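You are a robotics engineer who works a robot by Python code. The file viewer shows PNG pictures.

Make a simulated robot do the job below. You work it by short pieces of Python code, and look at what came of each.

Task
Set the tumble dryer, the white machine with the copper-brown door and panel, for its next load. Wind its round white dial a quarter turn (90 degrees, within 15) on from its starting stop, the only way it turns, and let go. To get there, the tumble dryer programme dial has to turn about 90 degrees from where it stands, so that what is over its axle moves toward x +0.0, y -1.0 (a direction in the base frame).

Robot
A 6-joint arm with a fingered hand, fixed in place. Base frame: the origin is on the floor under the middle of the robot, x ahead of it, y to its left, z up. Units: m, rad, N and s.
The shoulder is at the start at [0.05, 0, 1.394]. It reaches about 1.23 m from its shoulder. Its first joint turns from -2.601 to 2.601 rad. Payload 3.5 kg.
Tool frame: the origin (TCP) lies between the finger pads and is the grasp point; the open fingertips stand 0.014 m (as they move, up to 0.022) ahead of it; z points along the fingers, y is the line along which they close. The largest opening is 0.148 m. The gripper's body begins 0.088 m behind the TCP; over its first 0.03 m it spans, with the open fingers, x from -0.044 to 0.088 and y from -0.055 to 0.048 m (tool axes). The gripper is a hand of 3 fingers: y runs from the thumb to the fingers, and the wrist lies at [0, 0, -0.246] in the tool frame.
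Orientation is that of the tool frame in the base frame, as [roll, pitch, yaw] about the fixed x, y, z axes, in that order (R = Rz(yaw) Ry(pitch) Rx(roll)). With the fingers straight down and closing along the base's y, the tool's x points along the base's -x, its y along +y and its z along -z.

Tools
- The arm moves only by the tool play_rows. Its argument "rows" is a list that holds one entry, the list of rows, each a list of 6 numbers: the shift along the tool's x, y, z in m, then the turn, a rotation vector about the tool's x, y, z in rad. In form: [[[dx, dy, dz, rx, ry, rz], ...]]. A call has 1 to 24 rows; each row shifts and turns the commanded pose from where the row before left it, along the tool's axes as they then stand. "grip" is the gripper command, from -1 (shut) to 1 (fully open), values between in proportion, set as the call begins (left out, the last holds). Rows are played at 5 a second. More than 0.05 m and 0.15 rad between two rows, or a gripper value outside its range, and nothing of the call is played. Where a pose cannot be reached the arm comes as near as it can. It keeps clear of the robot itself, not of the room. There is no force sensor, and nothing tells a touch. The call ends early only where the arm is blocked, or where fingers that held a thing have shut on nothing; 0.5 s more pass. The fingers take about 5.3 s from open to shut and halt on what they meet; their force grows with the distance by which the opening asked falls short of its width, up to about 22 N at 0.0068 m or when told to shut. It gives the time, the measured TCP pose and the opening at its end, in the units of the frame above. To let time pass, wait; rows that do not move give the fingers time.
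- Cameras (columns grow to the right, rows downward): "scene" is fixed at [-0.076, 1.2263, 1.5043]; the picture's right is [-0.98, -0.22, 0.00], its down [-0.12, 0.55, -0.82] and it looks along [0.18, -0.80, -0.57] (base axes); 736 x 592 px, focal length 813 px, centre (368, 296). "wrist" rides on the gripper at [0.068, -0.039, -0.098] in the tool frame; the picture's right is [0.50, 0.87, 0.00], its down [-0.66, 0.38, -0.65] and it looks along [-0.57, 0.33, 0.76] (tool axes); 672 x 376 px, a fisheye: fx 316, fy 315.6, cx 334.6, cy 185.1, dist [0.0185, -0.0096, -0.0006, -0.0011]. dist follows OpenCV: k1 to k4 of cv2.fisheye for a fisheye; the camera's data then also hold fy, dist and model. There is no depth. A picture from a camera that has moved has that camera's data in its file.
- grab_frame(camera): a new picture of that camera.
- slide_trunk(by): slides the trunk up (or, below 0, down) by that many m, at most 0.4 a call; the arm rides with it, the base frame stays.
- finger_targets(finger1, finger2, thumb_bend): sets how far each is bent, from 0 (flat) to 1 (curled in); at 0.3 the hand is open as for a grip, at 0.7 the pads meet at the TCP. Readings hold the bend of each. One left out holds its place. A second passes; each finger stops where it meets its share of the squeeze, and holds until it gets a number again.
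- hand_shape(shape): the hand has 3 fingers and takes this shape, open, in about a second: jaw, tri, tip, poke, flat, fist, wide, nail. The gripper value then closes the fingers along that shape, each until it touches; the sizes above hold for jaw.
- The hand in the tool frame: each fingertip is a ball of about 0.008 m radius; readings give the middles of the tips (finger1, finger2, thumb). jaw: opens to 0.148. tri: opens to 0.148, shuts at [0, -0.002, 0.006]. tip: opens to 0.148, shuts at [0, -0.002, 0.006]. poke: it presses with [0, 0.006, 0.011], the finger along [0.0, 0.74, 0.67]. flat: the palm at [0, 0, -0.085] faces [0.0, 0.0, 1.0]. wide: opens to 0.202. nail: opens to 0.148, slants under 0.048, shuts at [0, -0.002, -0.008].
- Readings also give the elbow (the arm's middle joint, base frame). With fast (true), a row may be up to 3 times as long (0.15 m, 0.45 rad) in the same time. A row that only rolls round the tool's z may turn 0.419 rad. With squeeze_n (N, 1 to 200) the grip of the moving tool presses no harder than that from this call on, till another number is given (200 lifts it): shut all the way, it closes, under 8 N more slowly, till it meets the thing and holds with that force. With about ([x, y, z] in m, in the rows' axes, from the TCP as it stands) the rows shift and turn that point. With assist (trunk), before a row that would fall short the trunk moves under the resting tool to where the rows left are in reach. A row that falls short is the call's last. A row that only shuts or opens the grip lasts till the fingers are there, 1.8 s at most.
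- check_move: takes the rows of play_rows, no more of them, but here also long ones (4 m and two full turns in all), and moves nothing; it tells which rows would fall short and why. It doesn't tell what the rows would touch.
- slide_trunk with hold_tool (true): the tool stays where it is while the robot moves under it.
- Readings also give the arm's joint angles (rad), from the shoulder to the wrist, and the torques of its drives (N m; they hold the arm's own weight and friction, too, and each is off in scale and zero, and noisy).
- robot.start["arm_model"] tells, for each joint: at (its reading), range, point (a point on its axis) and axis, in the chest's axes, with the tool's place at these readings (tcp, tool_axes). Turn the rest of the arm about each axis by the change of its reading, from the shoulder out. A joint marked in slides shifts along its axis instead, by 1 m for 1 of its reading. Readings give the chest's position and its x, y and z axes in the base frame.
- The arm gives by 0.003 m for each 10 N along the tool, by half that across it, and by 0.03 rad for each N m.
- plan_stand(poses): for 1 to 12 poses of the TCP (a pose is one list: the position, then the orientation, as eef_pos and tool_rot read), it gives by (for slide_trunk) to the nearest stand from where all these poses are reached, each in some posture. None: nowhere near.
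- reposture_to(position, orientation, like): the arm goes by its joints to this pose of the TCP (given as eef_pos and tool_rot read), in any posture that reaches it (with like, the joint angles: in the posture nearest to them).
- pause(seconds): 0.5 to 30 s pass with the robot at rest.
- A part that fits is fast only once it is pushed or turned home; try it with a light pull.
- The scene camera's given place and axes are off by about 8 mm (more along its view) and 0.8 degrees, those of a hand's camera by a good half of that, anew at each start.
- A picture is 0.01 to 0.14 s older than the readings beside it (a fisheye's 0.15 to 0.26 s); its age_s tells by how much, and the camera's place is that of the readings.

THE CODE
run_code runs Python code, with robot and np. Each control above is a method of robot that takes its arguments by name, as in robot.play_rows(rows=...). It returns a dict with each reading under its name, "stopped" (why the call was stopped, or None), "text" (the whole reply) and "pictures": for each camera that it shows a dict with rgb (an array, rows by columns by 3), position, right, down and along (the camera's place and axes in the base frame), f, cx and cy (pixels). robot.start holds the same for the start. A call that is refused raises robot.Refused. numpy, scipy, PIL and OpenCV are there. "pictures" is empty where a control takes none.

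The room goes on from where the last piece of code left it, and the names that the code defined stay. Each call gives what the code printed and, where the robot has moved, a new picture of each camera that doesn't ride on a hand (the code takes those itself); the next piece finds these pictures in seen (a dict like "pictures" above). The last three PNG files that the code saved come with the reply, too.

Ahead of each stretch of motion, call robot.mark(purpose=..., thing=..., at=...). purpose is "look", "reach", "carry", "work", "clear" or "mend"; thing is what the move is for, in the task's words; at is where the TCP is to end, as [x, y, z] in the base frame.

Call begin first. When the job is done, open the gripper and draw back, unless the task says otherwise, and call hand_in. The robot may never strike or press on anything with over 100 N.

Request:
begin()

```text
The code runs in /workdir/runs/start0.
time_s: 0.0
eef_pos: [0.1354, 0.5739, 1.1463]
tool_rot: [-3.14, -0.001, -3.141]
finger_gap: 0.1481
shape: jaw
bend: [0.3, 0.3, 0.3]
fingertips: [[0.0713, 0.0407, 0.0057], [-0.0713, 0.0409, 0.0058], [0.0002, -0.0824, 0.006]]
joint angles: [-1.424, 0.0, 0.07, 0.068, 0.0, -1.571, -0.147]
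joint torques: [0.01, 0.03, -3.02, -1.68, 0.01, -0.06, 0.04]
elbow: [0.1196, 0.474, 1.3928]
trunk travel left (down, up): [-0.909, 0.061]
chest position: [0.001, 0.0023, 1.3934]
chest axes: [[1.0, -0.0002, -0.0005], [0.0002, 1.0, -0.0019], [0.0005, 0.0019, 1.0]]
at 0 s; pictures: scene
```

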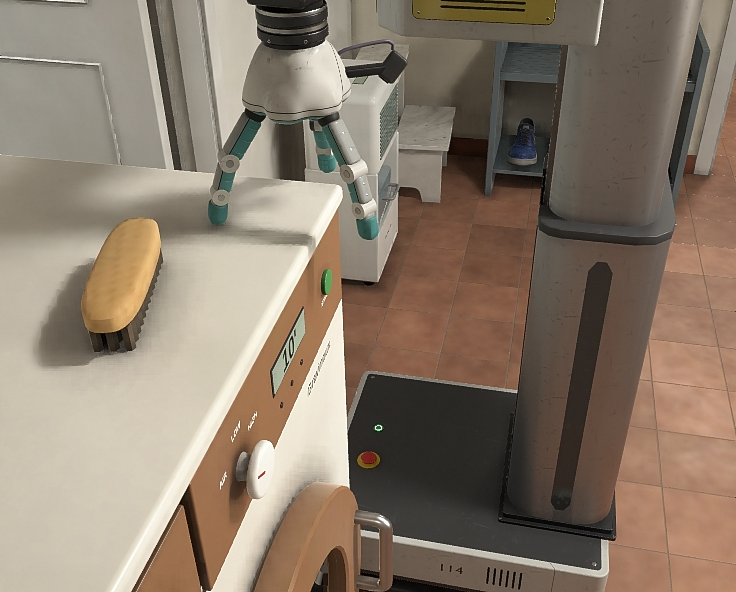

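```python
from PIL import Image
import cv2
s=robot.start
for k,v in s.items():
    if k not in('pictures','text'): print(k,v)
for k,p in s['pictures'].items(): print(k,{a:b for a,b in p.items() if a!='rgb'})
w=robot.grab_frame(camera='wrist')
print(w['text'])
p=w['pictures']['wrist']; print({a:b for a,b in p.items() if a!='rgb'})
Image.fromarray(p['rgb']).resize((1344,752),Image.LANCZOS).save('w0.png')
sc=s['pictures']['scene']
Image.fromarray(sc['rgb']).resize((1472,1184),Image.LANCZOS).save('s0.png')
Image.fromarray(sc['rgb'][390:530,190:330]).resize((1120,1120),Image.BICUBIC).save('s0c.png')
W0=p;S0=sc
```

```text
stopped None
time_s 0.0
eef_pos [0.1354, 0.5739, 1.1463]
tool_rot [-3.14, -0.001, -3.141]
finger_gap 0.1481
shape jaw
bend [0.3, 0.3, 0.3]
fingertips [[0.0713, 0.0407, 0.0057], [-0.0713, 0.0409, 0.0058], [0.0002, -0.0824, 0.006]]
joint angles [-1.424, 0.0, 0.07, 0.068, 0.0, -1.571, -0.147]
joint torques [0.01, 0.03, -3.02, -1.68, 0.01, -0.06, 0.04]
elbow [0.1196, 0.474, 1.3928]
trunk travel left (down, up) [-0.909, 0.061]
chest position [0.001, 0.0023, 1.3934]
chest axes [[1.0, -0.0002, -0.0005], [0.0002, 1.0, -0.0019], [0.0005, 0.0019, 1.0]]
arm_model {'at': [-1.42367, 0.0, 0.07034, 0.06842, -0.00017, -1.57097, -0.14696], 'range': [[-2.56563, 2.56563], [0.0, 0.0], [0.0, 0.27925], [0.0, 0.27925], [-2.86234, 2.86234], [-2.00713, 2.00713], [-3.00197, 3.00197]], 'point': [[0.0494, -0.0022, -0.1099], [0.0493, -0.0024, 0.0001], [0.1066, 0.3836, 0.0009], [0.1195, 0.4712, 0.001], [0.1195, 0.4712, 0.001], [0.1342, 0.5701, 0.0012], [0.1342, 0.5702, -0.0638]], 'axis': [[0.0005, 0.0019, -1.0], [0.0, 0.0, 0.0], [0.1466, 0.9892, 0.002], [0.1466, 0.9892, 0.002], [0.1466, 0.9892, 0.002], [0.9892, -0.1466, 0.0004], [0.0007, 0.0018, -1.0]], 'slides': [False, False, True, True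, False, False, False], 'tcp': [0.1344, 0.5705, -0.2445], 'tool_axes': [[-1.0, 0.0003, -0.0007], [0.0003, 1.0, 0.0018], [0.0007, 0.0018, -1.0]]}
scene {'position': array([-0.076 ,  1.2263,  1.5043]), 'right': array([-0.9764, -0.2158,  0.    ]), 'down': array([-0.1226,  0.5549, -0.8229]), 'along': array([ 0.1776, -0.8035, -0.5683]), 'f': 813.3, 'cx': 368.0, 'cy': 296.0, 'age_s': 0.051}
wrist {'position': array([0.0676, 0.5358, 1.2427]), 'right': array([-0.4994,  0.8664, -0.0013]), 'down': array([0.6554, 0.3788, 0.6534]), 'along': array([ 0.5666,  0.3255, -0.7569]), 'f': 316.0, 'cx': 334.6, 'cy': 185.1, 'fy': 315.6, 'dist': array([ 0.0185, -0.0096, -0.0006, -0.0011]), 'model': 'fisheye', 'age_s': 0.231}
taken
{'position': array([0.0676, 0.5358, 1.2427]), 'right': array([-0.4994,  0.8664, -0.0013]), 'down': array([0.6554, 0.3788, 0.6534]), 'along': array([ 0.5666,  0.3255, -0.7569]), 'f': 316.0, 'cx': 334.6, 'cy': 185.1, 'fy': 315.6, 'dist': array([ 0.0185, -0.0096, -0.0006, -0.0011]), 'model': 'fisheye', 'age_s': 0.231}
at 0 s; pictures: w0.png, s0.png, s0c.png
```

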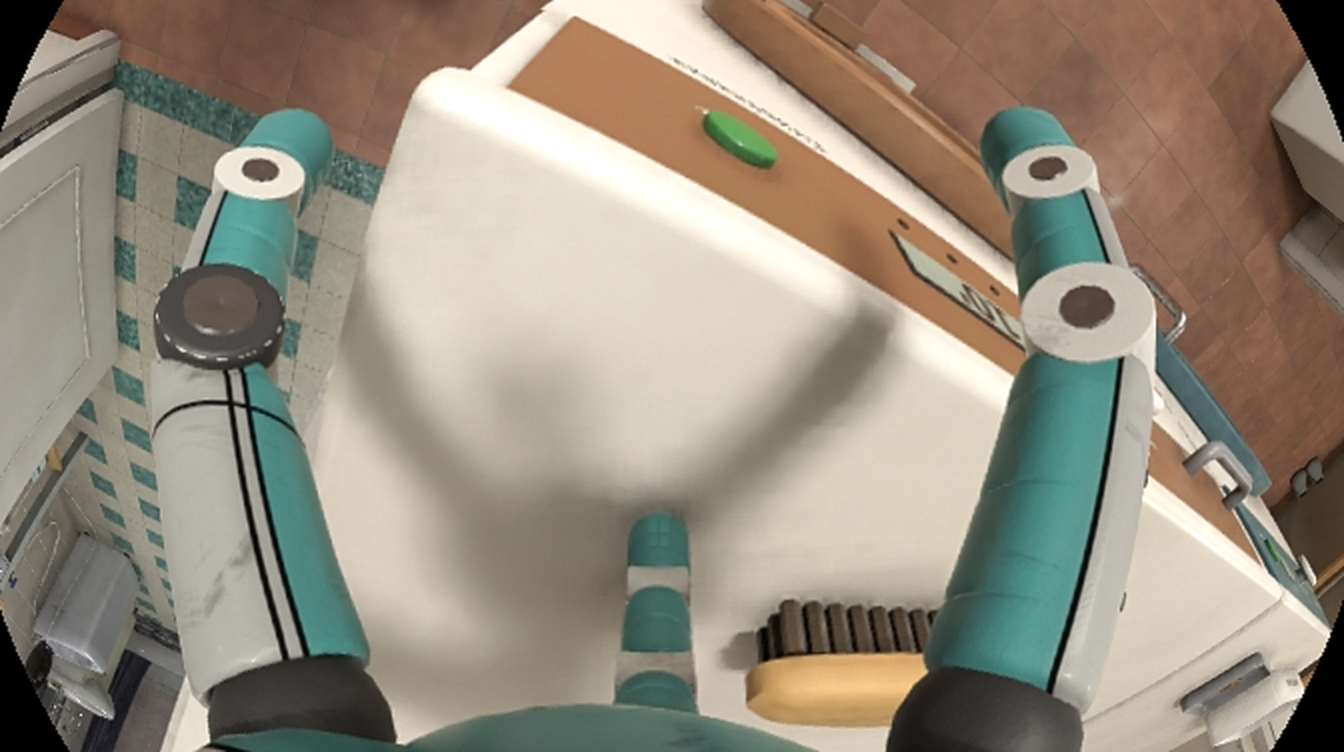

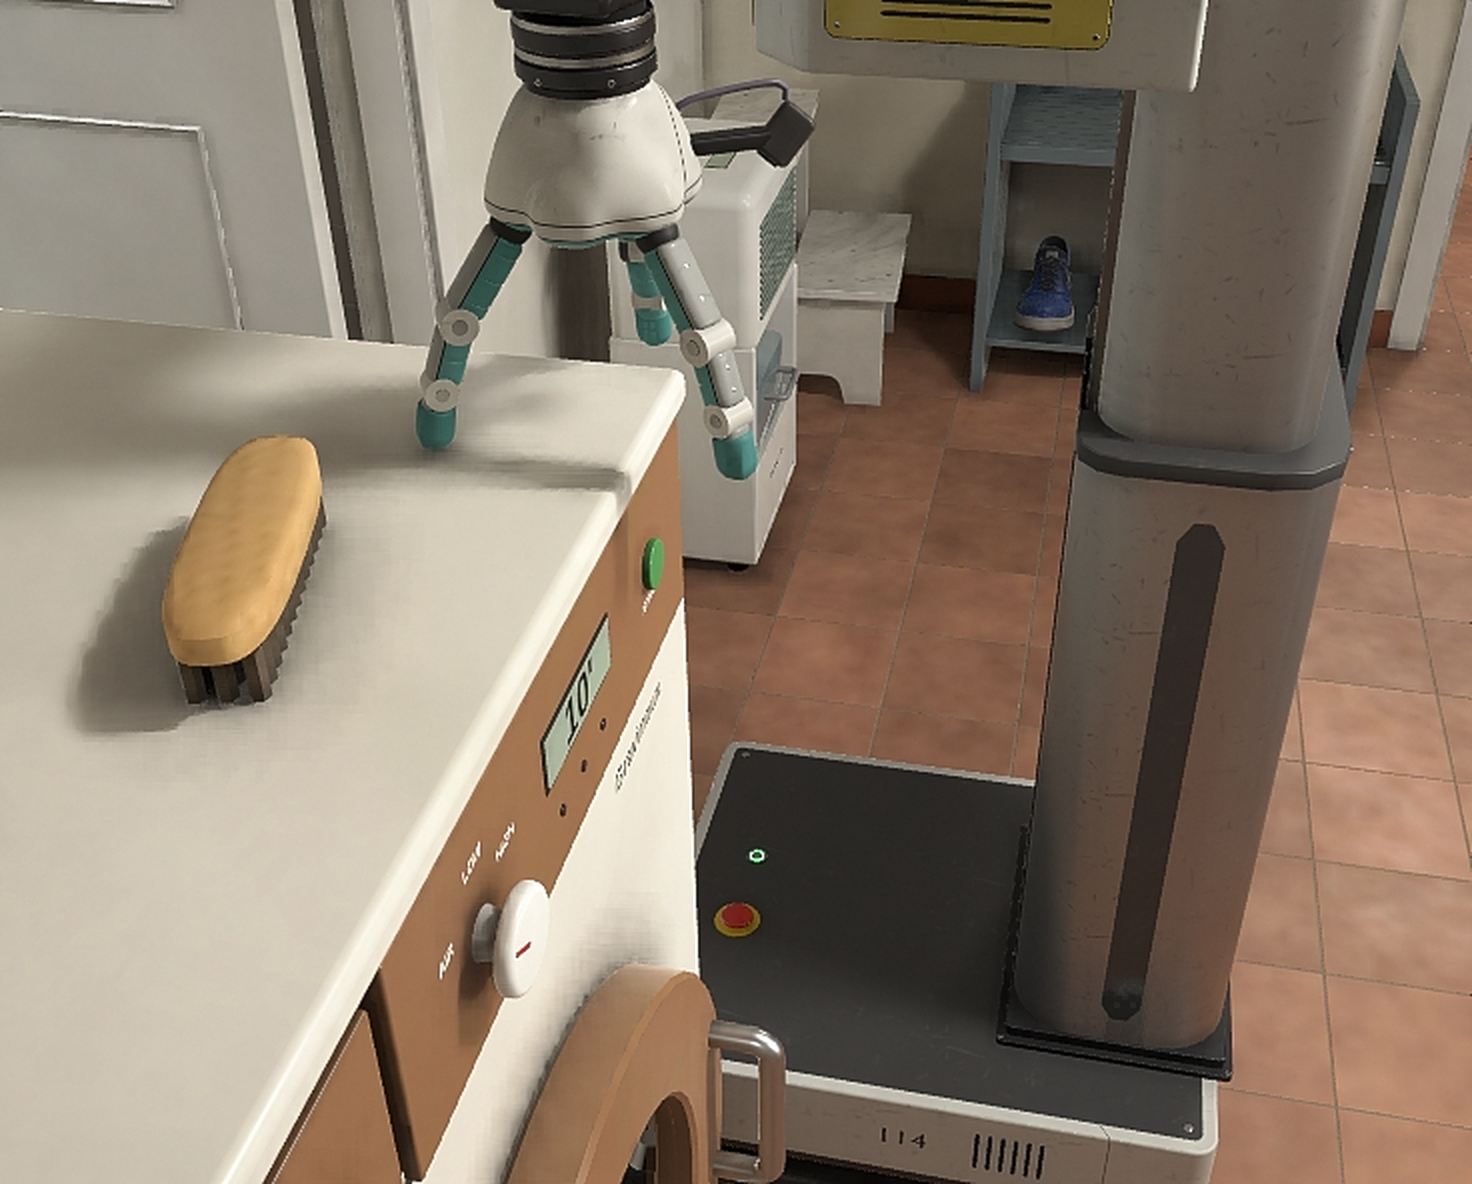

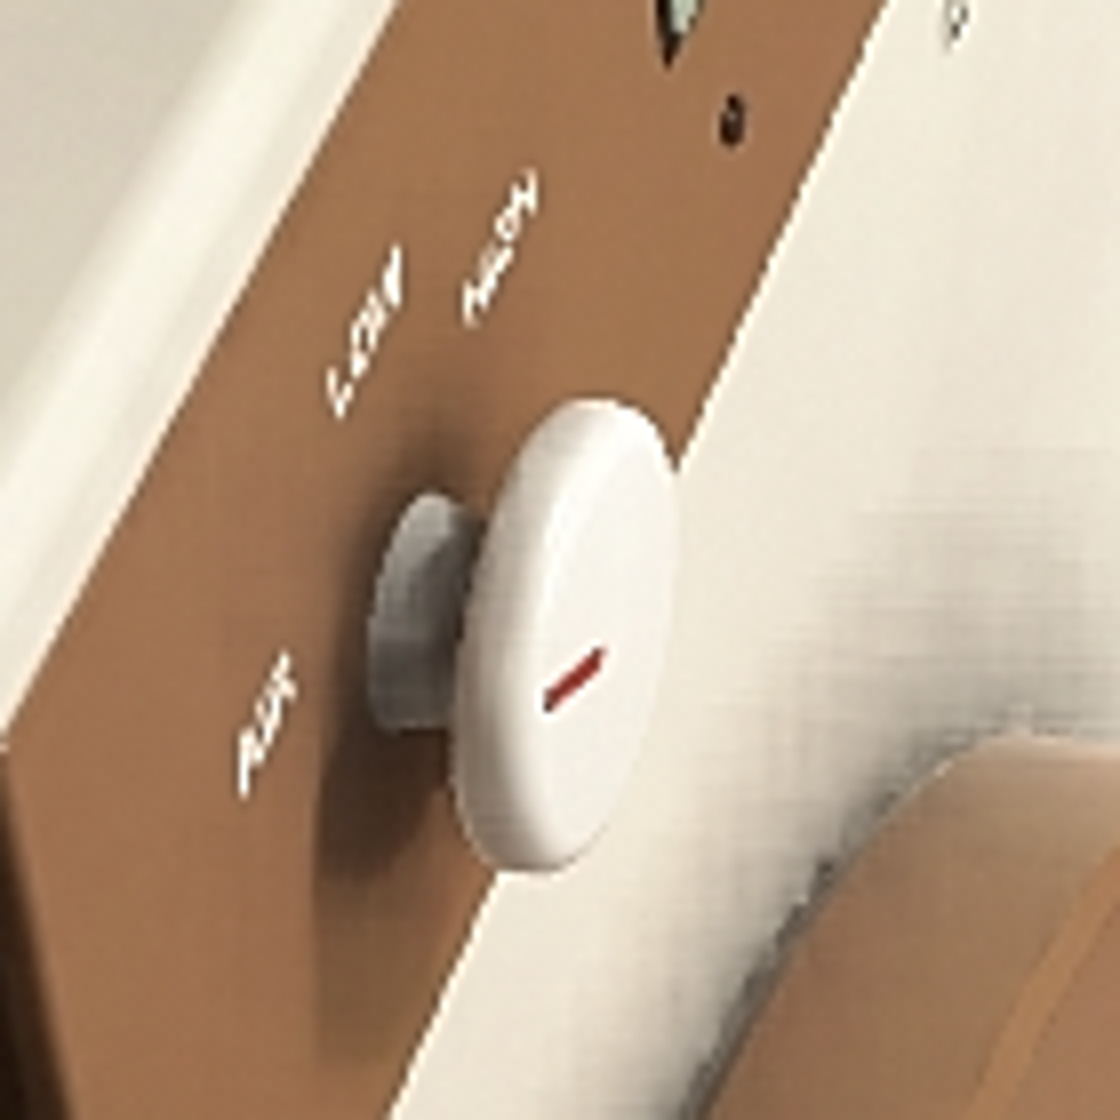

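```python
def crop(p,x0,y0,x1,y1,k,name):
    im=Image.fromarray(p['rgb'][y0:y1,x0:x1]).resize(((x1-x0)*k,(y1-y0)*k),Image.BICUBIC); im.save(name)
crop(W0,330,30,610,250,5,'a.png')
crop(S0,250,250,370,420,7,'b.png')
```

```text
at 0 s; pictures: a.png, b.png
```

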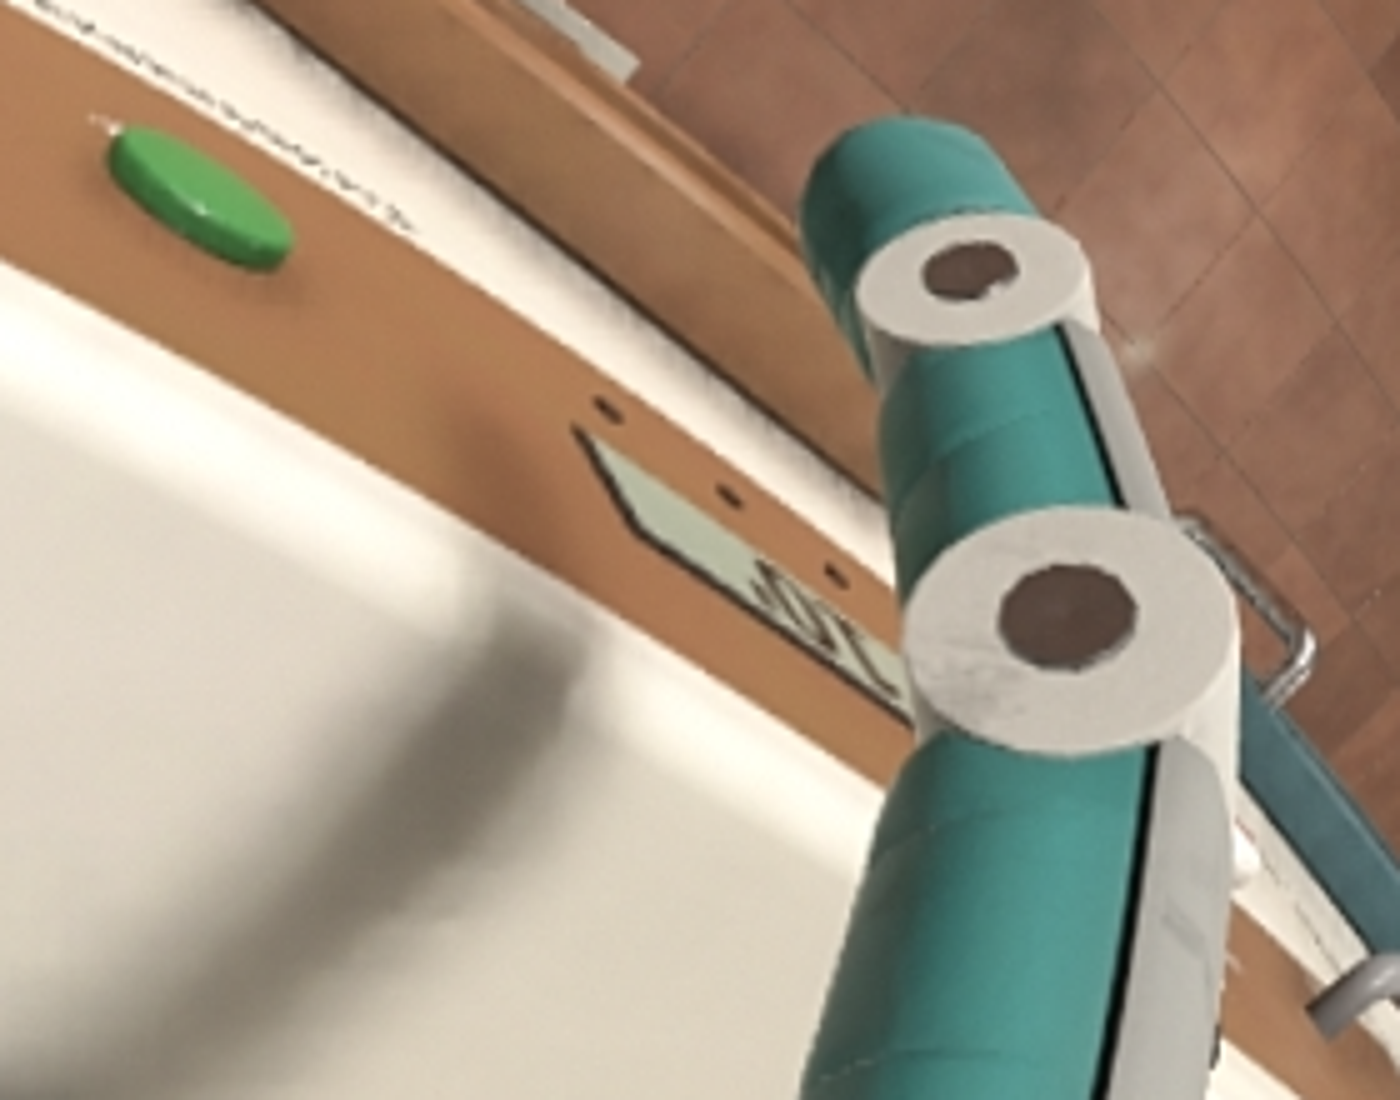

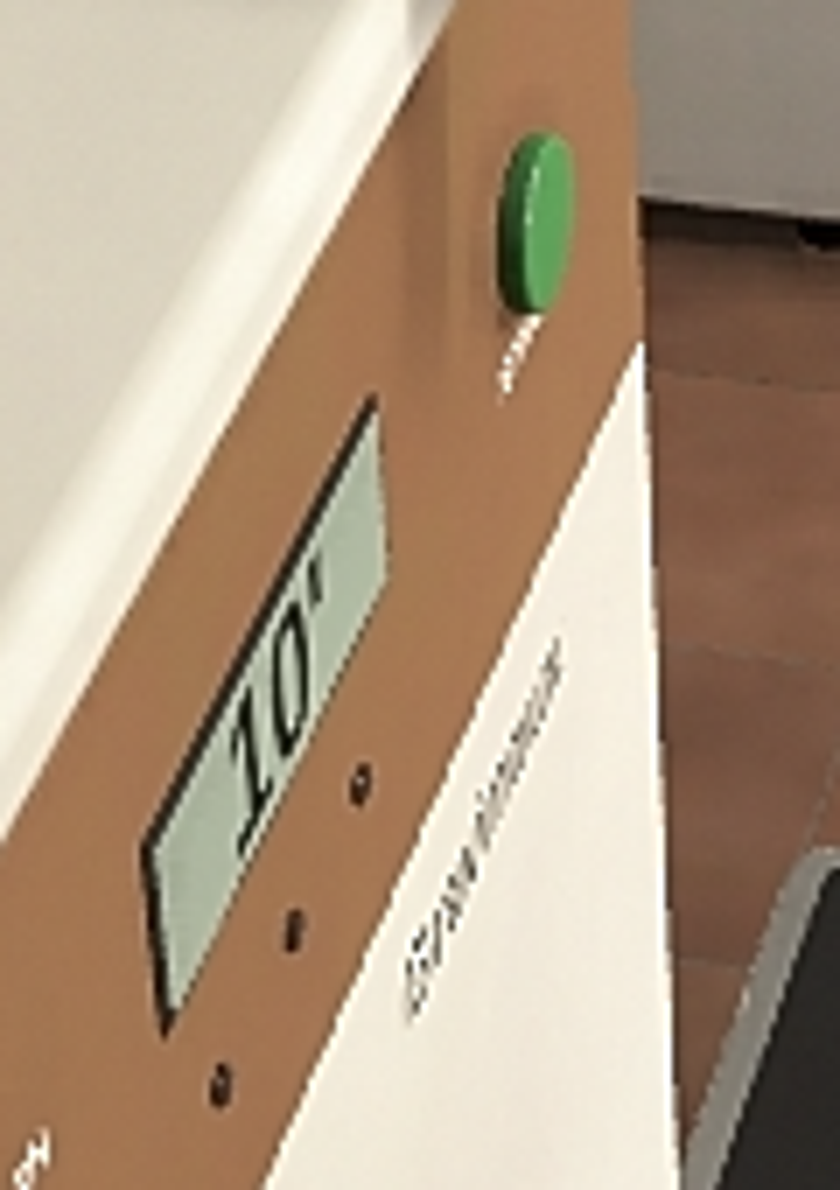

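```python
from scipy.spatial.transform import Rotation as Rot
np.set_printoptions(precision=4,suppress=True)
def ray(p,u,v):
    if p.get('model')=='fisheye':
        K=np.array([[p['f'],0,p['cx']],[0,p['fy'],p['cy']],[0,0,1.]])
        xd=(u-p['cx'])/p['f'];yd=(v-p['cy'])/p['fy'];td=np.hypot(xd,yd);t=td;k=p['dist']
        for _ in range(30): t=td/(1+k[0]*t**2+k[1]*t**4+k[2]*t**6+k[3]*t**8)
        c=np.array([np.sin(t)*xd/td,np.sin(t)*yd/td,np.cos(t)])
    else: c=np.array([(u-p['cx'])/p['f'],(v-p['cy'])/p['f'],1])
    d=c[0]*p['right']+c[1]*p['down']+c[2]*p['along']
    return np.array(p['position']),d/np.linalg.norm(d)
def proj(p,X):
    X=np.atleast_2d(X)-p['position'];c=np.stack([X@p['right'],X@p['down'],X@p['along']],1)
    if p.get('model')=='fisheye':
        r=np.hypot(c[:,0],c[:,1]);t=np.arctan2(r,c[:,2]);k=p['dist'];td=t*(1+k[0]*t**2+k[1]*t**4+k[2]*t**6+k[3]*t**8)
        return np.stack([p['cx']+p['f']*td*c[:,0]/r,p['cy']+p['fy']*td*c[:,1]/r],1)
    return np.stack([p['cx']+p['f']*c[:,0]/c[:,2],p['cy']+p['f']*c[:,1]/c[:,2]],1)
def tri(*rs):
    A=sum(np.eye(3)-np.outer(d,d) for o,d in rs);b=sum((np.eye(3)-np.outer(d,d))@o for o,d in rs)
    X=np.linalg.solve(A,b);return X,[round(float(np.linalg.norm(np.cross(X-o,d))),4) for o,d in rs]
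wa=lambda x,y:(330+x/5-.5,30+y/5-.5); sb=lambda x,y:(250+x/7-.5,250+y/7-.5)
pairs={'btn':((207,187),(548,220)),'l1':((608,409),(361,783)),'l2':((730,496),(294,931)),'l3':((836,575),(221,1085)),'dTR':((635,533),(374,397)),'dBR':((574,424),(388,577))}
for k,(a,b) in pairs.items(): print(k,*tri(ray(W0,*wa(*a)),ray(S0,*sb(*b))))
print('mark',*tri(ray(W0,*wa(1245,828)),ray(S0,190+575/8-.5,390+680/8-.5)))
R0=Rot.from_euler('xyz',s['tool_rot']).as_matrix();P0=np.array(s['eef_pos'])
tips=P0+np.array(s['fingertips'])@R0.T
print(tips,proj(S0,tips)*2,proj(W0,tips)*2)
```

```text
btn [0.1088 0.5851 1.0632] [0.0027, 0.0027]
l1 [0.1133 0.6687 1.0275] [0.0027, 0.0027]
l2 [0.1136 0.6985 1.0269] [0.0027, 0.0027]
l3 [0.1138 0.7282 1.0267] [0.0026, 0.0026]
dTR [0.1135 0.6522 1.0786] [0.0023, 0.0023]
dBR [0.1132 0.6523 1.0496] [0.0026, 0.0026]
mark [0.0936 0.8345 1.0557] [0.0025, 0.0025]
[[0.0641 0.6145 1.1406]
 [0.2067 0.6148 1.1404]
 [0.1352 0.4915 1.1404]] [[725.3183 462.9931]
 [422.9043 430.1203]
 [643.0762 330.4557]] [[1042.4657  161.8488]
 [ 666.3461  553.2379]
 [ 289.0515  163.213 ]]
at 0 s; pictures: none, as the robot has not moved
```

```python
def onplane(p,u,v,ax,val):
    o,d=ray(p,u,v);return o+d*(val-o[ax])/d[ax]
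print('top corner',*tri(ray(W0,440/2,80/2),ray(S0,676/2,380/2)))
for uv in [(500,690),(400,880),(620,490)]: print('top edge',onplane(S0,uv[0]/2,uv[1]/2,0,0.118))
print('brush',*tri(ray(W0,750/2,690/2),ray(S0,285/2,440/2)))
print('door top',onplane(S0,625/2,968/2,0,0.12),onplane(S0,690/2,975/2,0,0.085))
print('handle',*tri(ray(W0,*wa(1305,640)),ray(S0,770/2,1170/2)),*tri(ray(W0,*wa(1305,640)),ray(S0,770/2,1045/2)))
for uv in [(1275,120),(1310,195),(1280,245),(1300,480)]: print('floor',onplane(W0,uv[0]/2,uv[1]/2,2,0))
print('dial face',onplane(S0,190+603/8-.5,390+635/8-.5,0,0.0936))
def overlay(p,pts,box,k,name,rad=None):
    x0,y0,x1,y1=box
    im=np.array(Image.fromarray(p['rgb'][y0:y1,x0:x1]).resize(((x1-x0)*k,(y1-y0)*k),Image.BICUBIC))
    for X,(u,v) in zip(pts,proj(p,pts)):
        c=(int(round((u-x0+.5)*k)),int(round((v-y0+.5)*k)))
        cv2.circle(im,c,1,(255,0,0),-1)
        if rad: cv2.circle(im,c,int(rad/np.linalg.norm(X-p['position'])*p['f']*k),(255,0,0),1)
    Image.fromarray(im).save(name)
overlay(S0,tips,(195,130,395,250),7,'a.png',0.008)
overlay(W0,tips,(80,30,600,320),3,'b.png',0.008)
Rg=np.array([[0,-1,0],[0,0,-1],[1,0,0]],float).T
Re=Rot.from_rotvec([np.pi/2,0,0]).as_matrix()@Rg
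e=lambda R:list(Rot.from_matrix(R).as_euler('xyz'))
print(robot.plan_stand(poses=[[0.02,0.83,1.05]+e(Rg),[0.09,0.83,1.05]+e(Rg),[0.09,0.83,1.05]+e(Rot.from_rotvec([1.5,0,0]).as_matrix()@Rg)])['text'])
```

```text
top corner [0.1135 0.5117 1.1248] [0.0005, 0.0005]
top edge [0.118  0.7668 1.12  ]
top edge [0.118  0.8679 1.1169]
top edge [0.118  0.6    1.1111]
brush [0.2448 0.6712 1.1615] [0.0001, 0.0001]
door top [0.12   0.6266 0.8157] [0.085  0.6176 0.8086]
handle [0.0252 0.8711 1.0028] [0.0349, 0.0349] [0.0294 0.836  1.0275] [0.0316, 0.0316]
floor [-0.588   2.0361  0.    ]
floor [-0.5919  2.409   0.    ]
floor [-0.3984  2.4572  0.    ]
floor [-0.0012  4.3269  0.    ]
dial face [0.0936 0.8209 1.0465]
by: None
at 0 s; pictures: scene, a.png, b.png
```

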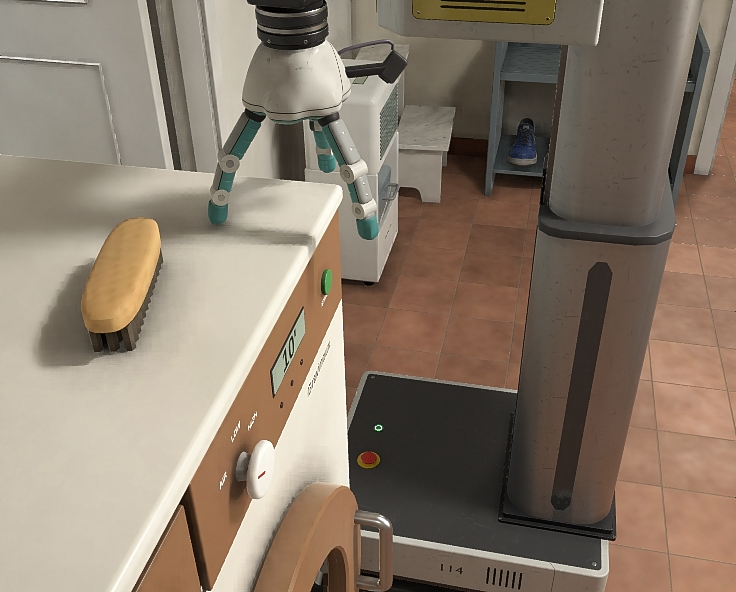

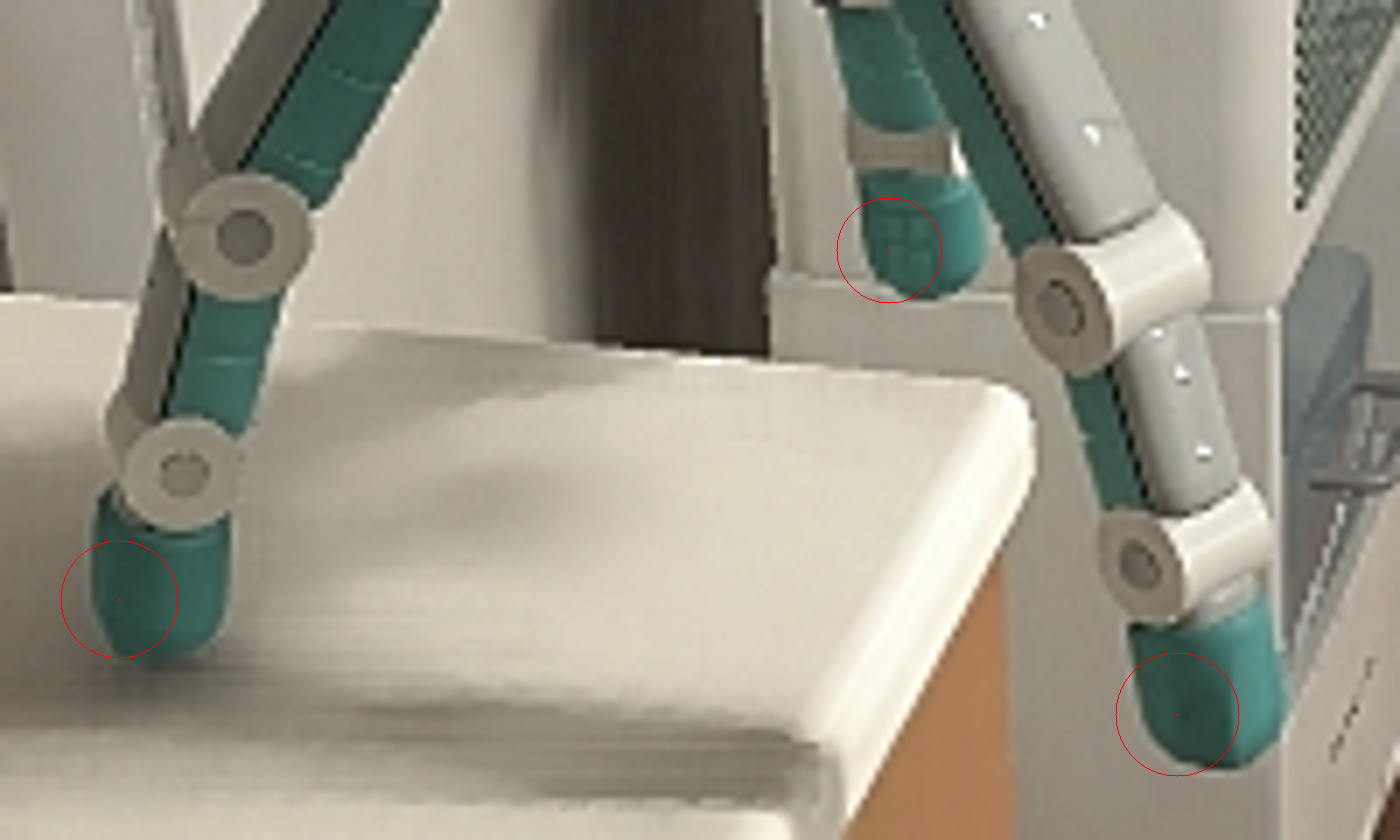

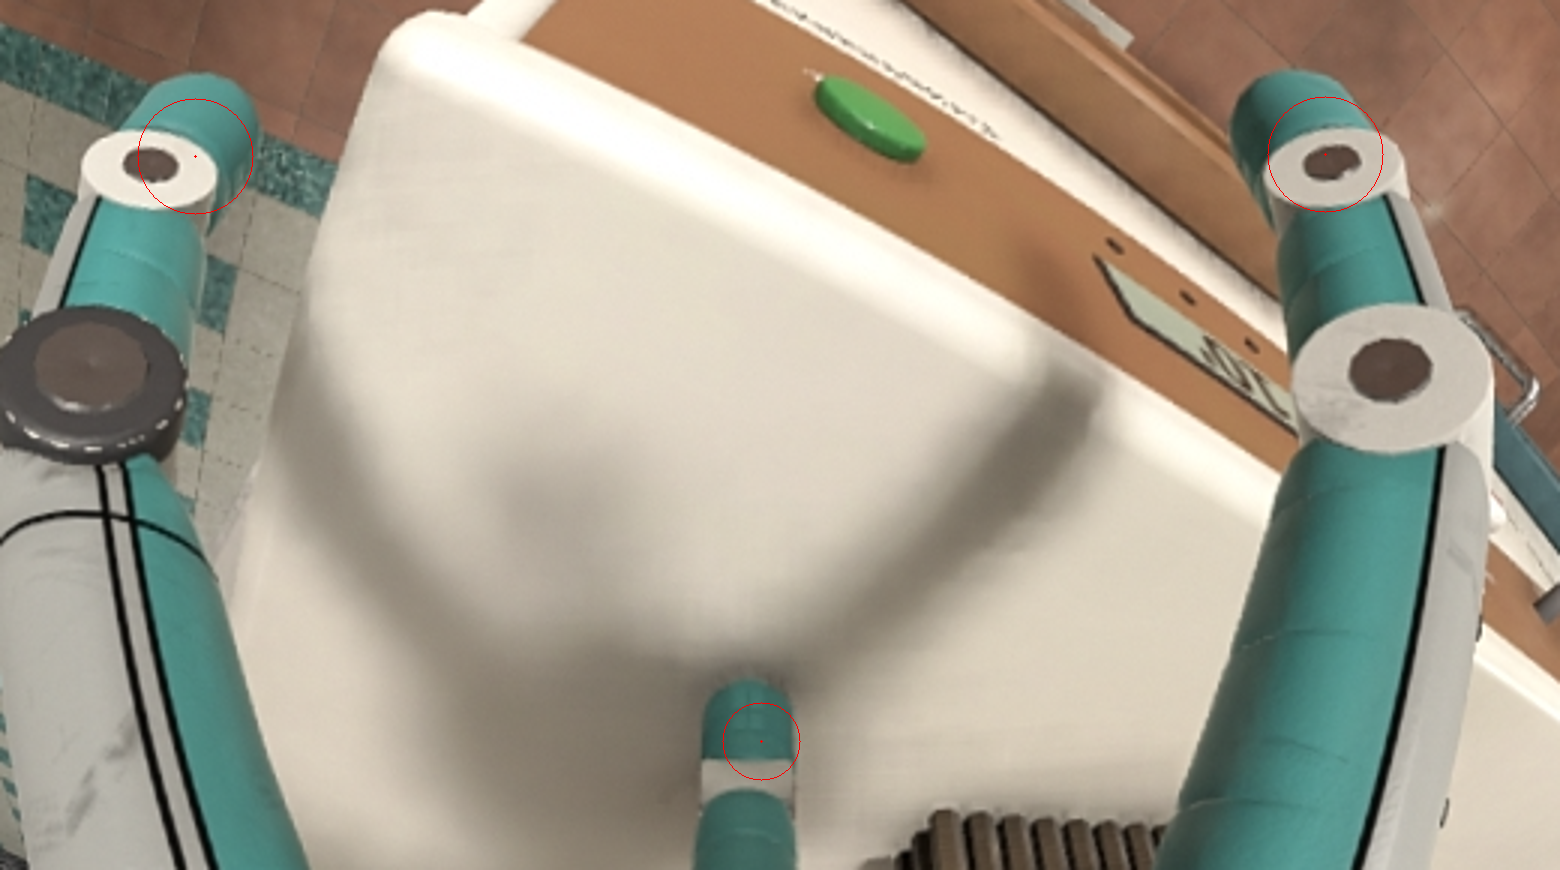

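```python
Rx=lambda a:Rot.from_rotvec([a,0,0]).as_matrix()
for x in (0.02,0.09):
    for a in (-180,-135,-89,-45,0,45,89,135):
        print(x,a,robot.plan_stand(poses=[[x,0.82,1.047]+[float(t) for t in e(Rx(np.radians(a))@Rg)]])['text'])
def row(Pa,Ra,Pb,Rb): return [float(t) for t in np.r_[Ra.T@(np.array(Pb)-Pa),Rot.from_matrix(Ra.T@Rb).as_rotvec()]]
print(robot.check_move(rows=[[row(P0,R0,[0.02,0.82,1.047],Rg)]])['text'])
print(robot.check_move(rows=[[row(P0,R0,P0+[0,0,0.03],R0)]])['text'])
```

```text
0.02 -180 by: None
0.02 -135 by: None
0.02 -89 by: None
0.02 -45 by: None
0.02 0 by: None
0.02 45 by: None
0.02 89 by: None
0.02 135 by: None
0.09 -180 by: None
0.09 -135 by: None
0.09 -89 by: None
0.09 -45 by: None
0.09 0 by: None
0.09 45 by: None
0.09 89 by: None
0.09 135 by: None
would fall short: row 1 (row 1: the arm can't take that pose from this posture; short by 0.283 m and 2.042 rad; no clear posture reaches the last pose from here; with assist the robot looks for a place from which the rows are in reach)
fingertips at the last pose, as now bent (base frame): [[0.026, 0.748, 1.008], [0.026, 0.89, 1.008], [0.026, 0.819, 1.131]]
would fall short: row 1 (row 1: the arm can't take that pose from this posture; short by 0.031 m and 0.0 rad; no clear posture reaches the last pose from here; with assist the robot looks for a place from which the rows are in reach)
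fingertips at the last pose, as now bent (base frame): [[0.064, 0.614, 1.172], [0.206, 0.613, 1.172], [0.135, 0.491, 1.172]]
at 0 s; pictures: scene
```

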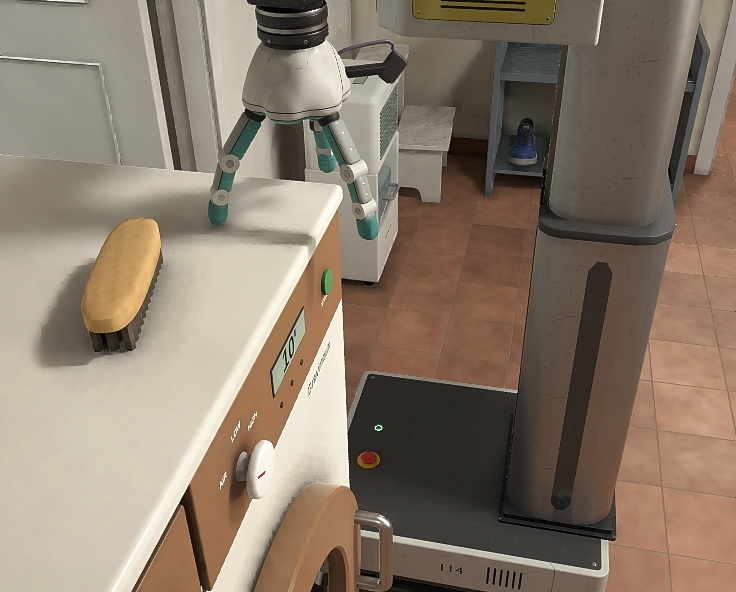

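```python
for dz in (-0.005,-0.02,-0.05,-0.1,0.005):
    print(dz,robot.check_move(rows=[[row(P0,R0,P0+[0,0,dz],R0)]])['text'].split('\n')[0])
L=0.2457
Wr0=P0-L*R0[:,2];print(Wr0)
def path(Wend,Rend,n,lag=1.0):
    rv=Rot.from_matrix(R0.T@Rend).as_rotvec();out=[]
    for i in range(1,n+1):
        t=i/n; sx=t*t*(3-2*t)
        R=R0@Rot.from_rotvec(rv*sx**lag).as_matrix();W=Wr0+(np.array(Wend)-Wr0)*sx
        out.append((W+L*R[:,2],R))
    return out
def torows(P,R,ps):
    r=[]
    for Pn,Rn in ps: r.append(row(P,R,Pn,Rn));P,R=Pn,Rn
    return r
ps=path([0.02-L,0.82,Wr0[2]],Rg,24)
print(robot.check_move(rows=[torows(P0,R0,ps)])['text'])
for z in (Wr0[2],Wr0[2]-0.3,Wr0[2]-0.35,Wr0[2]-0.34):
    print(z,robot.plan_stand(poses=[[0.02,0.82,float(z)]+e(Rg)])['text'])
```

```text
-0.005 would fall short: row 1 (row 1: the arm can't take that pose from this posture; short by 0.005 m and 0.0 rad; no clear posture reaches the last pose from here; with assist the robot looks for a place from which the rows are in reach)
-0.02 would fall short: row 1 (row 1: the arm can't take that pose from this posture; short by 0.02 m and 0.0 rad; no clear posture reaches the last pose from here; with assist the robot looks for a place from which the rows are in reach)
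-0.05 would fall short: row 1 (row 1: the arm can't take that pose from this posture; short by 0.049 m and 0.0 rad; the last pose is in reach with the trunk moved by -0.05 m; with assist the robot looks for a place from which the rows are in reach)
-0.1 would fall short: row 1 (row 1: the arm can't take that pose from this posture; short by 0.099 m and 0.0 rad; the last pose is in reach with the trunk moved by -0.1 m; with assist the robot looks for a place from which the rows are in reach)
0.005 would fall short: row 1 (row 1: the arm can't take that pose from this posture; short by 0.005 m and 0.0 rad; no clear posture reaches the last pose from here; with assist the robot looks for a place from which the rows are in reach)
[0.1356 0.5743 1.392 ]
would fall short: row 13, 14, 15, 16, 17, 18, 19, 20, 21, 22, 23, 24 (row 13: joint 5 at its end (1 is at the shoulder); short by 0.01 m and 0.052 rad; no clear posture reaches the last pose from here; with assist the robot looks for a place from which the rows are in reach)
fingertips at the last pose, as now bent (base frame): [[0.026, 0.747, 1.353], [0.026, 0.889, 1.353], [0.026, 0.818, 1.476]]
1.3919995655356225 by: None
1.0919995655356225 by: None
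1.0419995655356225 by: None
1.0519995655356225 by: None
at 0 s; pictures: scene
```

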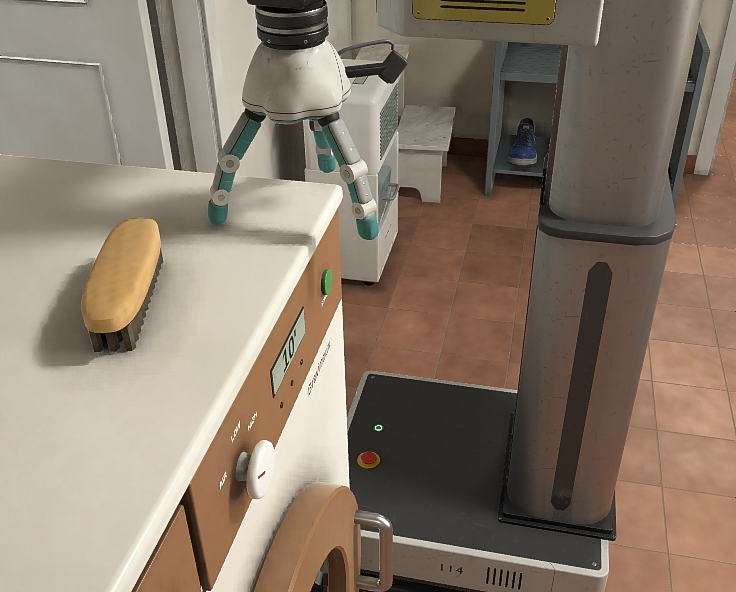

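```python
from scipy.optimize import least_squares
M=s['arm_model'];CP=np.array(s['chest position']);CA=np.array(s['chest axes']).T
def fk(q,cp=CP,ca=CA):
    P=np.array(M['tcp']);R=np.array(M['tool_axes']).T
    for i in range(6,-1,-1):
        d=q[i]-M['at'][i];a=np.array(M['axis'][i]);pt=np.array(M['point'][i])
        if M['slides'][i]: P=P+a*d
        else:
            Q=Rot.from_rotvec(a*d).as_matrix();P=pt+Q@(P-pt);R=Q@R
    return cp+ca@P,Rot.from_matrix(ca@R).as_matrix()
def ik(P,R,q0):
    def un(v): return np.array([v[0],0,v[1],v[1],v[2],v[3],v[4]])
    def f(v):
        p,r=fk(un(v));return np.r_[p+[0,0,v[5]]-P,Rot.from_matrix(R.T@r).as_rotvec()]
    o=least_squares(f,[q0[0],q0[2],q0[4],q0[5],q0[6],0]);return un(o.x),o.x[5],o.cost
q0=np.array(M['at']);print(fk(q0))
for sg in (1,-1):
  qa,dz,c=ik(np.array([0.02,0.82,1.047]),Rg,[-1.9,0,.2,.2,-1.57*sg,-1.9*sg,-1.57*sg]);print(qa,dz,c)
for x in (0.02,0.05,0.09):
  for a in (-80,-45,0,45,90):
    qa,dz,c=ik(np.array([x,0.82,1.047]),Rx(np.radians(a))@Rg,[-1.9,0,.2,.2,-1.57,-1.9,-1.57+np.radians(a)])
    ps=[fk(q0+(qa-q0)*(i/20)) for i in range(1,21)]
    print(x,a,qa,robot.check_move(rows=[torows(*fk(q0),ps)])['text'].split('\n')[0])
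```

```text
(array([0.1354, 0.5723, 1.1477]), array([[-1.    ,  0.0005,  0.0002],
       [ 0.0005,  1.    , -0.0001],
       [-0.0002, -0.0001, -1.    ]]))
[-1.8957  0.      0.2126  0.2126 -1.5708 -1.8955 -1.571 ] -0.34648836879346334 2.3703984643653526e-31
[-1.8957  0.      0.2126  0.2126  1.5708  1.8954  1.5706] -0.346488401801481 3.949179536276791e-31
0.02 -80 [-1.8956  0.      0.2127  0.2127 -1.5708 -1.8955 -2.9672] would fall short: row 14, 15, 16, 17, 18, 19, 20 (row 14: the arm would meet the robot's body; short by 0.009 m and 0.052 rad; no clear posture reaches the last pose from here; with assist the robot looks for a place from which the rows are in reach)
0.02 -45 [-1.8957  0.      0.2126  0.2126 -1.5708 -1.8955 -2.3564] would fall short: row 14, 15, 16, 17, 18, 19, 20 (row 14: the arm would meet the robot's body; short by 0.011 m and 0.052 rad; no clear posture reaches the last pose from here; with assist the robot looks for a place from which the rows are in reach)
0.02 0 [-1.8957  0.      0.2126  0.2126 -1.5708 -1.8955 -1.571 ] would fall short: row 14, 15, 16, 17, 18, 19, 20 (row 14: the arm would meet the robot's body; short by 0.012 m and 0.035 rad; no clear posture reaches the last pose from here; with assist the robot looks for a place from which the rows are in reach)
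0.02 45 [-1.8956  0.      0.2127  0.2127 -1.5708 -1.8955 -0.7856] would fall short: row 14, 15, 16, 17, 18, 19, 20 (row 14: the arm would meet the robot's body; short by 0.012 m and 0.035 rad; no clear posture reaches the last pose from here; with assist the robot looks for a place from which the rows are in reach)
0.02 90 [-1.8956  0.      0.2127  0.2127 -1.5708 -1.8955 -0.0002] would fall short: row 14, 15, 16, 17, 18, 19, 20 (row 14: the arm would meet the robot's body; short by 0.012 m and 0.035 rad; no clear posture reaches the last pose from here; with assist the robot looks for a place from which the rows are in reach)
0.05 -80 [-1.8624  0.      0.2081  0.2081 -1.5708 -1.8623 -2.9672] would fall short: row 15, 16, 17, 18, 19, 20 (row 15: the arm would meet the robot's body; short by 0.009 m and 0.052 rad; no clear posture reaches the last pose from here; with assist the robot looks for a place from which the rows are in reach)
0.05 -45 [-1.8624  0.      0.2081  0.2081 -1.5708 -1.8623 -2.3564] would fall short: row 15, 16, 17, 18, 19, 20 (row 15: the arm would meet the robot's body; short by 0.009 m and 0.035 rad; no clear posture reaches the last pose from here; with assist the robot looks for a place from which the rows are in reach)
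0.05 0 [-1.8624  0.      0.2081  0.2081 -1.5708 -1.8623 -1.571 ] would fall short: row 15, 16, 17, 18, 19, 20 (row 15: the arm would meet the robot's body; short by 0.011 m and 0.035 rad; no clear posture reaches the last pose from here; with assist the robot looks for a place from which the rows are in reach)
0.05 45 [-1.8624  0.      0.2081  0.2081 -1.5708 -1.8623 -0.7856] would fall short: row 15, 16, 17, 18, 19, 20 (row 15: the arm would meet the robot's body; short by 0.011 m and 0.035 rad; no clear posture reaches the last pose from here; with assist the robot looks for a place from which the rows are in reach)
0.05 90 [-1.8624  0.      0.2081  0.2081 -1.5708 -1.8623 -0.0002] would fall short: row 15, 16, 17, 18, 19, 20 (row 15: the arm would meet the robot's body; short by 0.011 m and 0.035 rad; no clear posture reaches the last pose from here; with assist the robot looks for a place from which the rows are in reach)
0.09 -80 [-1.8171  0.      0.2028  0.2028 -1.5708 -1.817  -2.9672] would fall short: row 17, 18, 19, 20 (row 17: the arm would meet the robot's body; short by 0.016 m and 0.087 rad; no clear posture reaches the last pose from here; with assist the robot looks for a place from which the rows are in reach)
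0.09 -45 [-1.8171  0.      0.2028  0.2028 -1.5708 -1.817  -2.3564] would fall short: row 17, 18, 19, 20 (row 17: the arm would meet the robot's body; short by 0.016 m and 0.07 rad; no clear posture reaches the last pose from here; with assist the robot looks for a place from which the rows are in reach)
0.09 0 [-1.8171  0.      0.2028  0.2028 -1.5708 -1.817  -1.571 ] would fall short: row 17, 18, 19, 20 (row 17: the arm would meet the robot's body; short by 0.017 m and 0.07 rad; no clear posture reaches the last pose from here; with assist the robot looks for a place from which the rows are in reach)
0.09 45 [-1.8171  0.      0.2028  0.2028 -1.5708 -1.817  -0.7856] would fall short: row 17, 18, 19, 20 (row 17: the arm would meet the robot's body; short by 0.018 m and 0.052 rad; no clear posture reaches the last pose from here; with assist the robot looks for a place from which the rows are in reach)
0.09 90 [-1.8171  0.      0.2028  0.2028 -1.5708 -1.8169 -0.0002] would fall short: row 17, 18, 19, 20 (row 17: the arm would meet the robot's body; short by 0.017 m and 0.052 rad; no clear posture reaches the last pose from here; with assist the robot looks for a place from which the rows are in reach)
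at 0 s; pictures: scene
```

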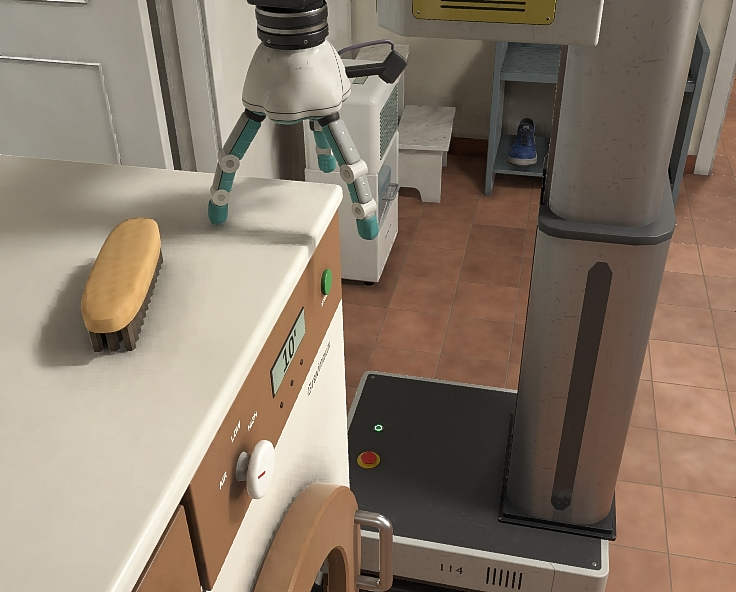

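```python
def chk(qa,n=24,qs=None):
    ps=[fk(q0+(np.array(qa)-q0)*(i/n)) for i in range(1,n+1)]
    return robot.check_move(rows=[torows(*fk(q0),ps)])['text'].split('\n')[0]
import re
def lim(qa):
    t=chk(qa);m=re.search(r'\(row (\d+): (.*)',t)
    if m: i=int(m[1]);print(q0+(np.array(qa)-q0)*(i-1)/24,'|',i,m[2][:170])
    else: print(qa,t)
lim([-1.9,0,.07,.068,0,-1.571,-.147])
lim([-1.9,0,.2,.2,0,-1.571,-.147])
lim([-1.9,0,.27,.27,0,-1.571,-.147])
lim([-1.424,0,.2,.2,0,-1.95,-.147])
lim([-1.424,0,.2,.2,-1.57,-1.95,-1.57])
lim([-1.9,0,.2,.2,-1.57,-1.571,-1.57])
```

```text
[-1.7412  0.      0.0701  0.0681 -0.0001 -1.571  -0.147 ] | 17 the arm would meet the robot's body; short by 0.011 m and 0.017 rad; no clear posture reaches the last pose from here; with assist the robot looks for a place from which 
[-1.7412  0.      0.1568  0.1561 -0.0001 -1.571  -0.147 ] | 17 the arm would meet the robot's body; short by 0.018 m and 0.017 rad; no clear posture reaches the last pose from here; with assist the robot looks for a place from which 
[-1.7214  0.      0.1951  0.1944 -0.0001 -1.571  -0.147 ] | 16 the arm can't take that pose from this posture; short by 0.012 m and 0.017 rad; no clear posture reaches the last pose from here; with assist the robot looks for a place 
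[-1.424, 0, 0.2, 0.2, 0, -1.95, -0.147] every row is in reach
[-1.424, 0, 0.2, 0.2, -1.57, -1.95, -1.57] every row is in reach
[-1.7412  0.      0.1568  0.1561 -1.0467 -1.571  -1.0957] | 17 the arm would meet the robot's body; short by 0.022 m and 0.087 rad; no clear posture reaches the last pose from here; with assist the robot looks for a place from which
at 0 s; pictures: scene
```

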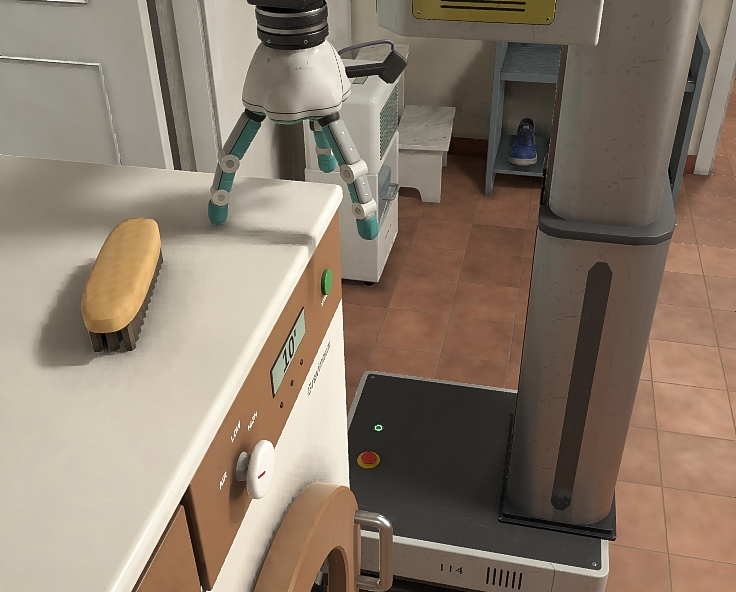

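```python
for by in (0.05,0,-0.1,-0.15,-0.2,-0.25,-0.3,-0.35,-0.4,-0.5,-0.6):
    out=[]
    for q1 in (-1.70,-1.73,-1.745,-1.76,-1.78,-1.82,-1.9):
        P,R=fk([q1,0,.2,.2,-1.57,-1.8,-1.57]);P=P+[0,0,by-0.0007]
        r=robot.plan_stand(poses=[[float(t) for t in P]+[float(t) for t in e(R)]])
        out.append((q1,r['text'].replace('by: ','')))
    print(by,out)
```

```text
0.05 [(-1.7, 'None'), (-1.73, 'None'), (-1.745, 'None'), (-1.76, 'None'), (-1.78, 'None'), (-1.82, 'None'), (-1.9, 'None')]
0 [(-1.7, '0.0'), (-1.73, '0.0'), (-1.745, '0.0'), (-1.76, 'None'), (-1.78, 'None'), (-1.82, 'None'), (-1.9, 'None')]
-0.1 [(-1.7, '-0.1'), (-1.73, '-0.1'), (-1.745, '-0.1'), (-1.76, 'None'), (-1.78, 'None'), (-1.82, 'None'), (-1.9, 'None')]
-0.15 [(-1.7, 'None'), (-1.73, 'None'), (-1.745, 'None'), (-1.76, 'None'), (-1.78, 'None'), (-1.82, 'None'), (-1.9, 'None')]
-0.2 [(-1.7, '-0.2'), (-1.73, '-0.2'), (-1.745, '-0.2'), (-1.76, 'None'), (-1.78, 'None'), (-1.82, 'None'), (-1.9, 'None')]
-0.25 [(-1.7, 'None'), (-1.73, 'None'), (-1.745, 'None'), (-1.76, 'None'), (-1.78, 'None'), (-1.82, 'None'), (-1.9, 'None')]
-0.3 [(-1.7, '-0.3'), (-1.73, '-0.3'), (-1.745, '-0.3'), (-1.76, 'None'), (-1.78, 'None'), (-1.82, 'None'), (-1.9, 'None')]
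-0.35 [(-1.7, 'None'), (-1.73, 'None'), (-1.745, 'None'), (-1.76, 'None'), (-1.78, 'None'), (-1.82, 'None'), (-1.9, 'None')]
-0.4 [(-1.7, '-0.4'), (-1.73, '-0.4'), (-1.745, '-0.4'), (-1.76, 'None'), (-1.78, 'None'), (-1.82, 'None'), (-1.9, 'None')]
-0.5 [(-1.7, '-0.5'), (-1.73, '-0.5'), (-1.745, '-0.5'), (-1.76, 'None'), (-1.78, 'None'), (-1.82, 'None'), (-1.9, 'None')]
-0.6 [(-1.7, '-0.6'), (-1.73, '-0.6'), (-1.745, '-0.6'), (-1.76, 'None'), (-1.78, 'None'), (-1.82, 'None'), (-1.9, 'None')]
at 0 s; pictures: scene
```

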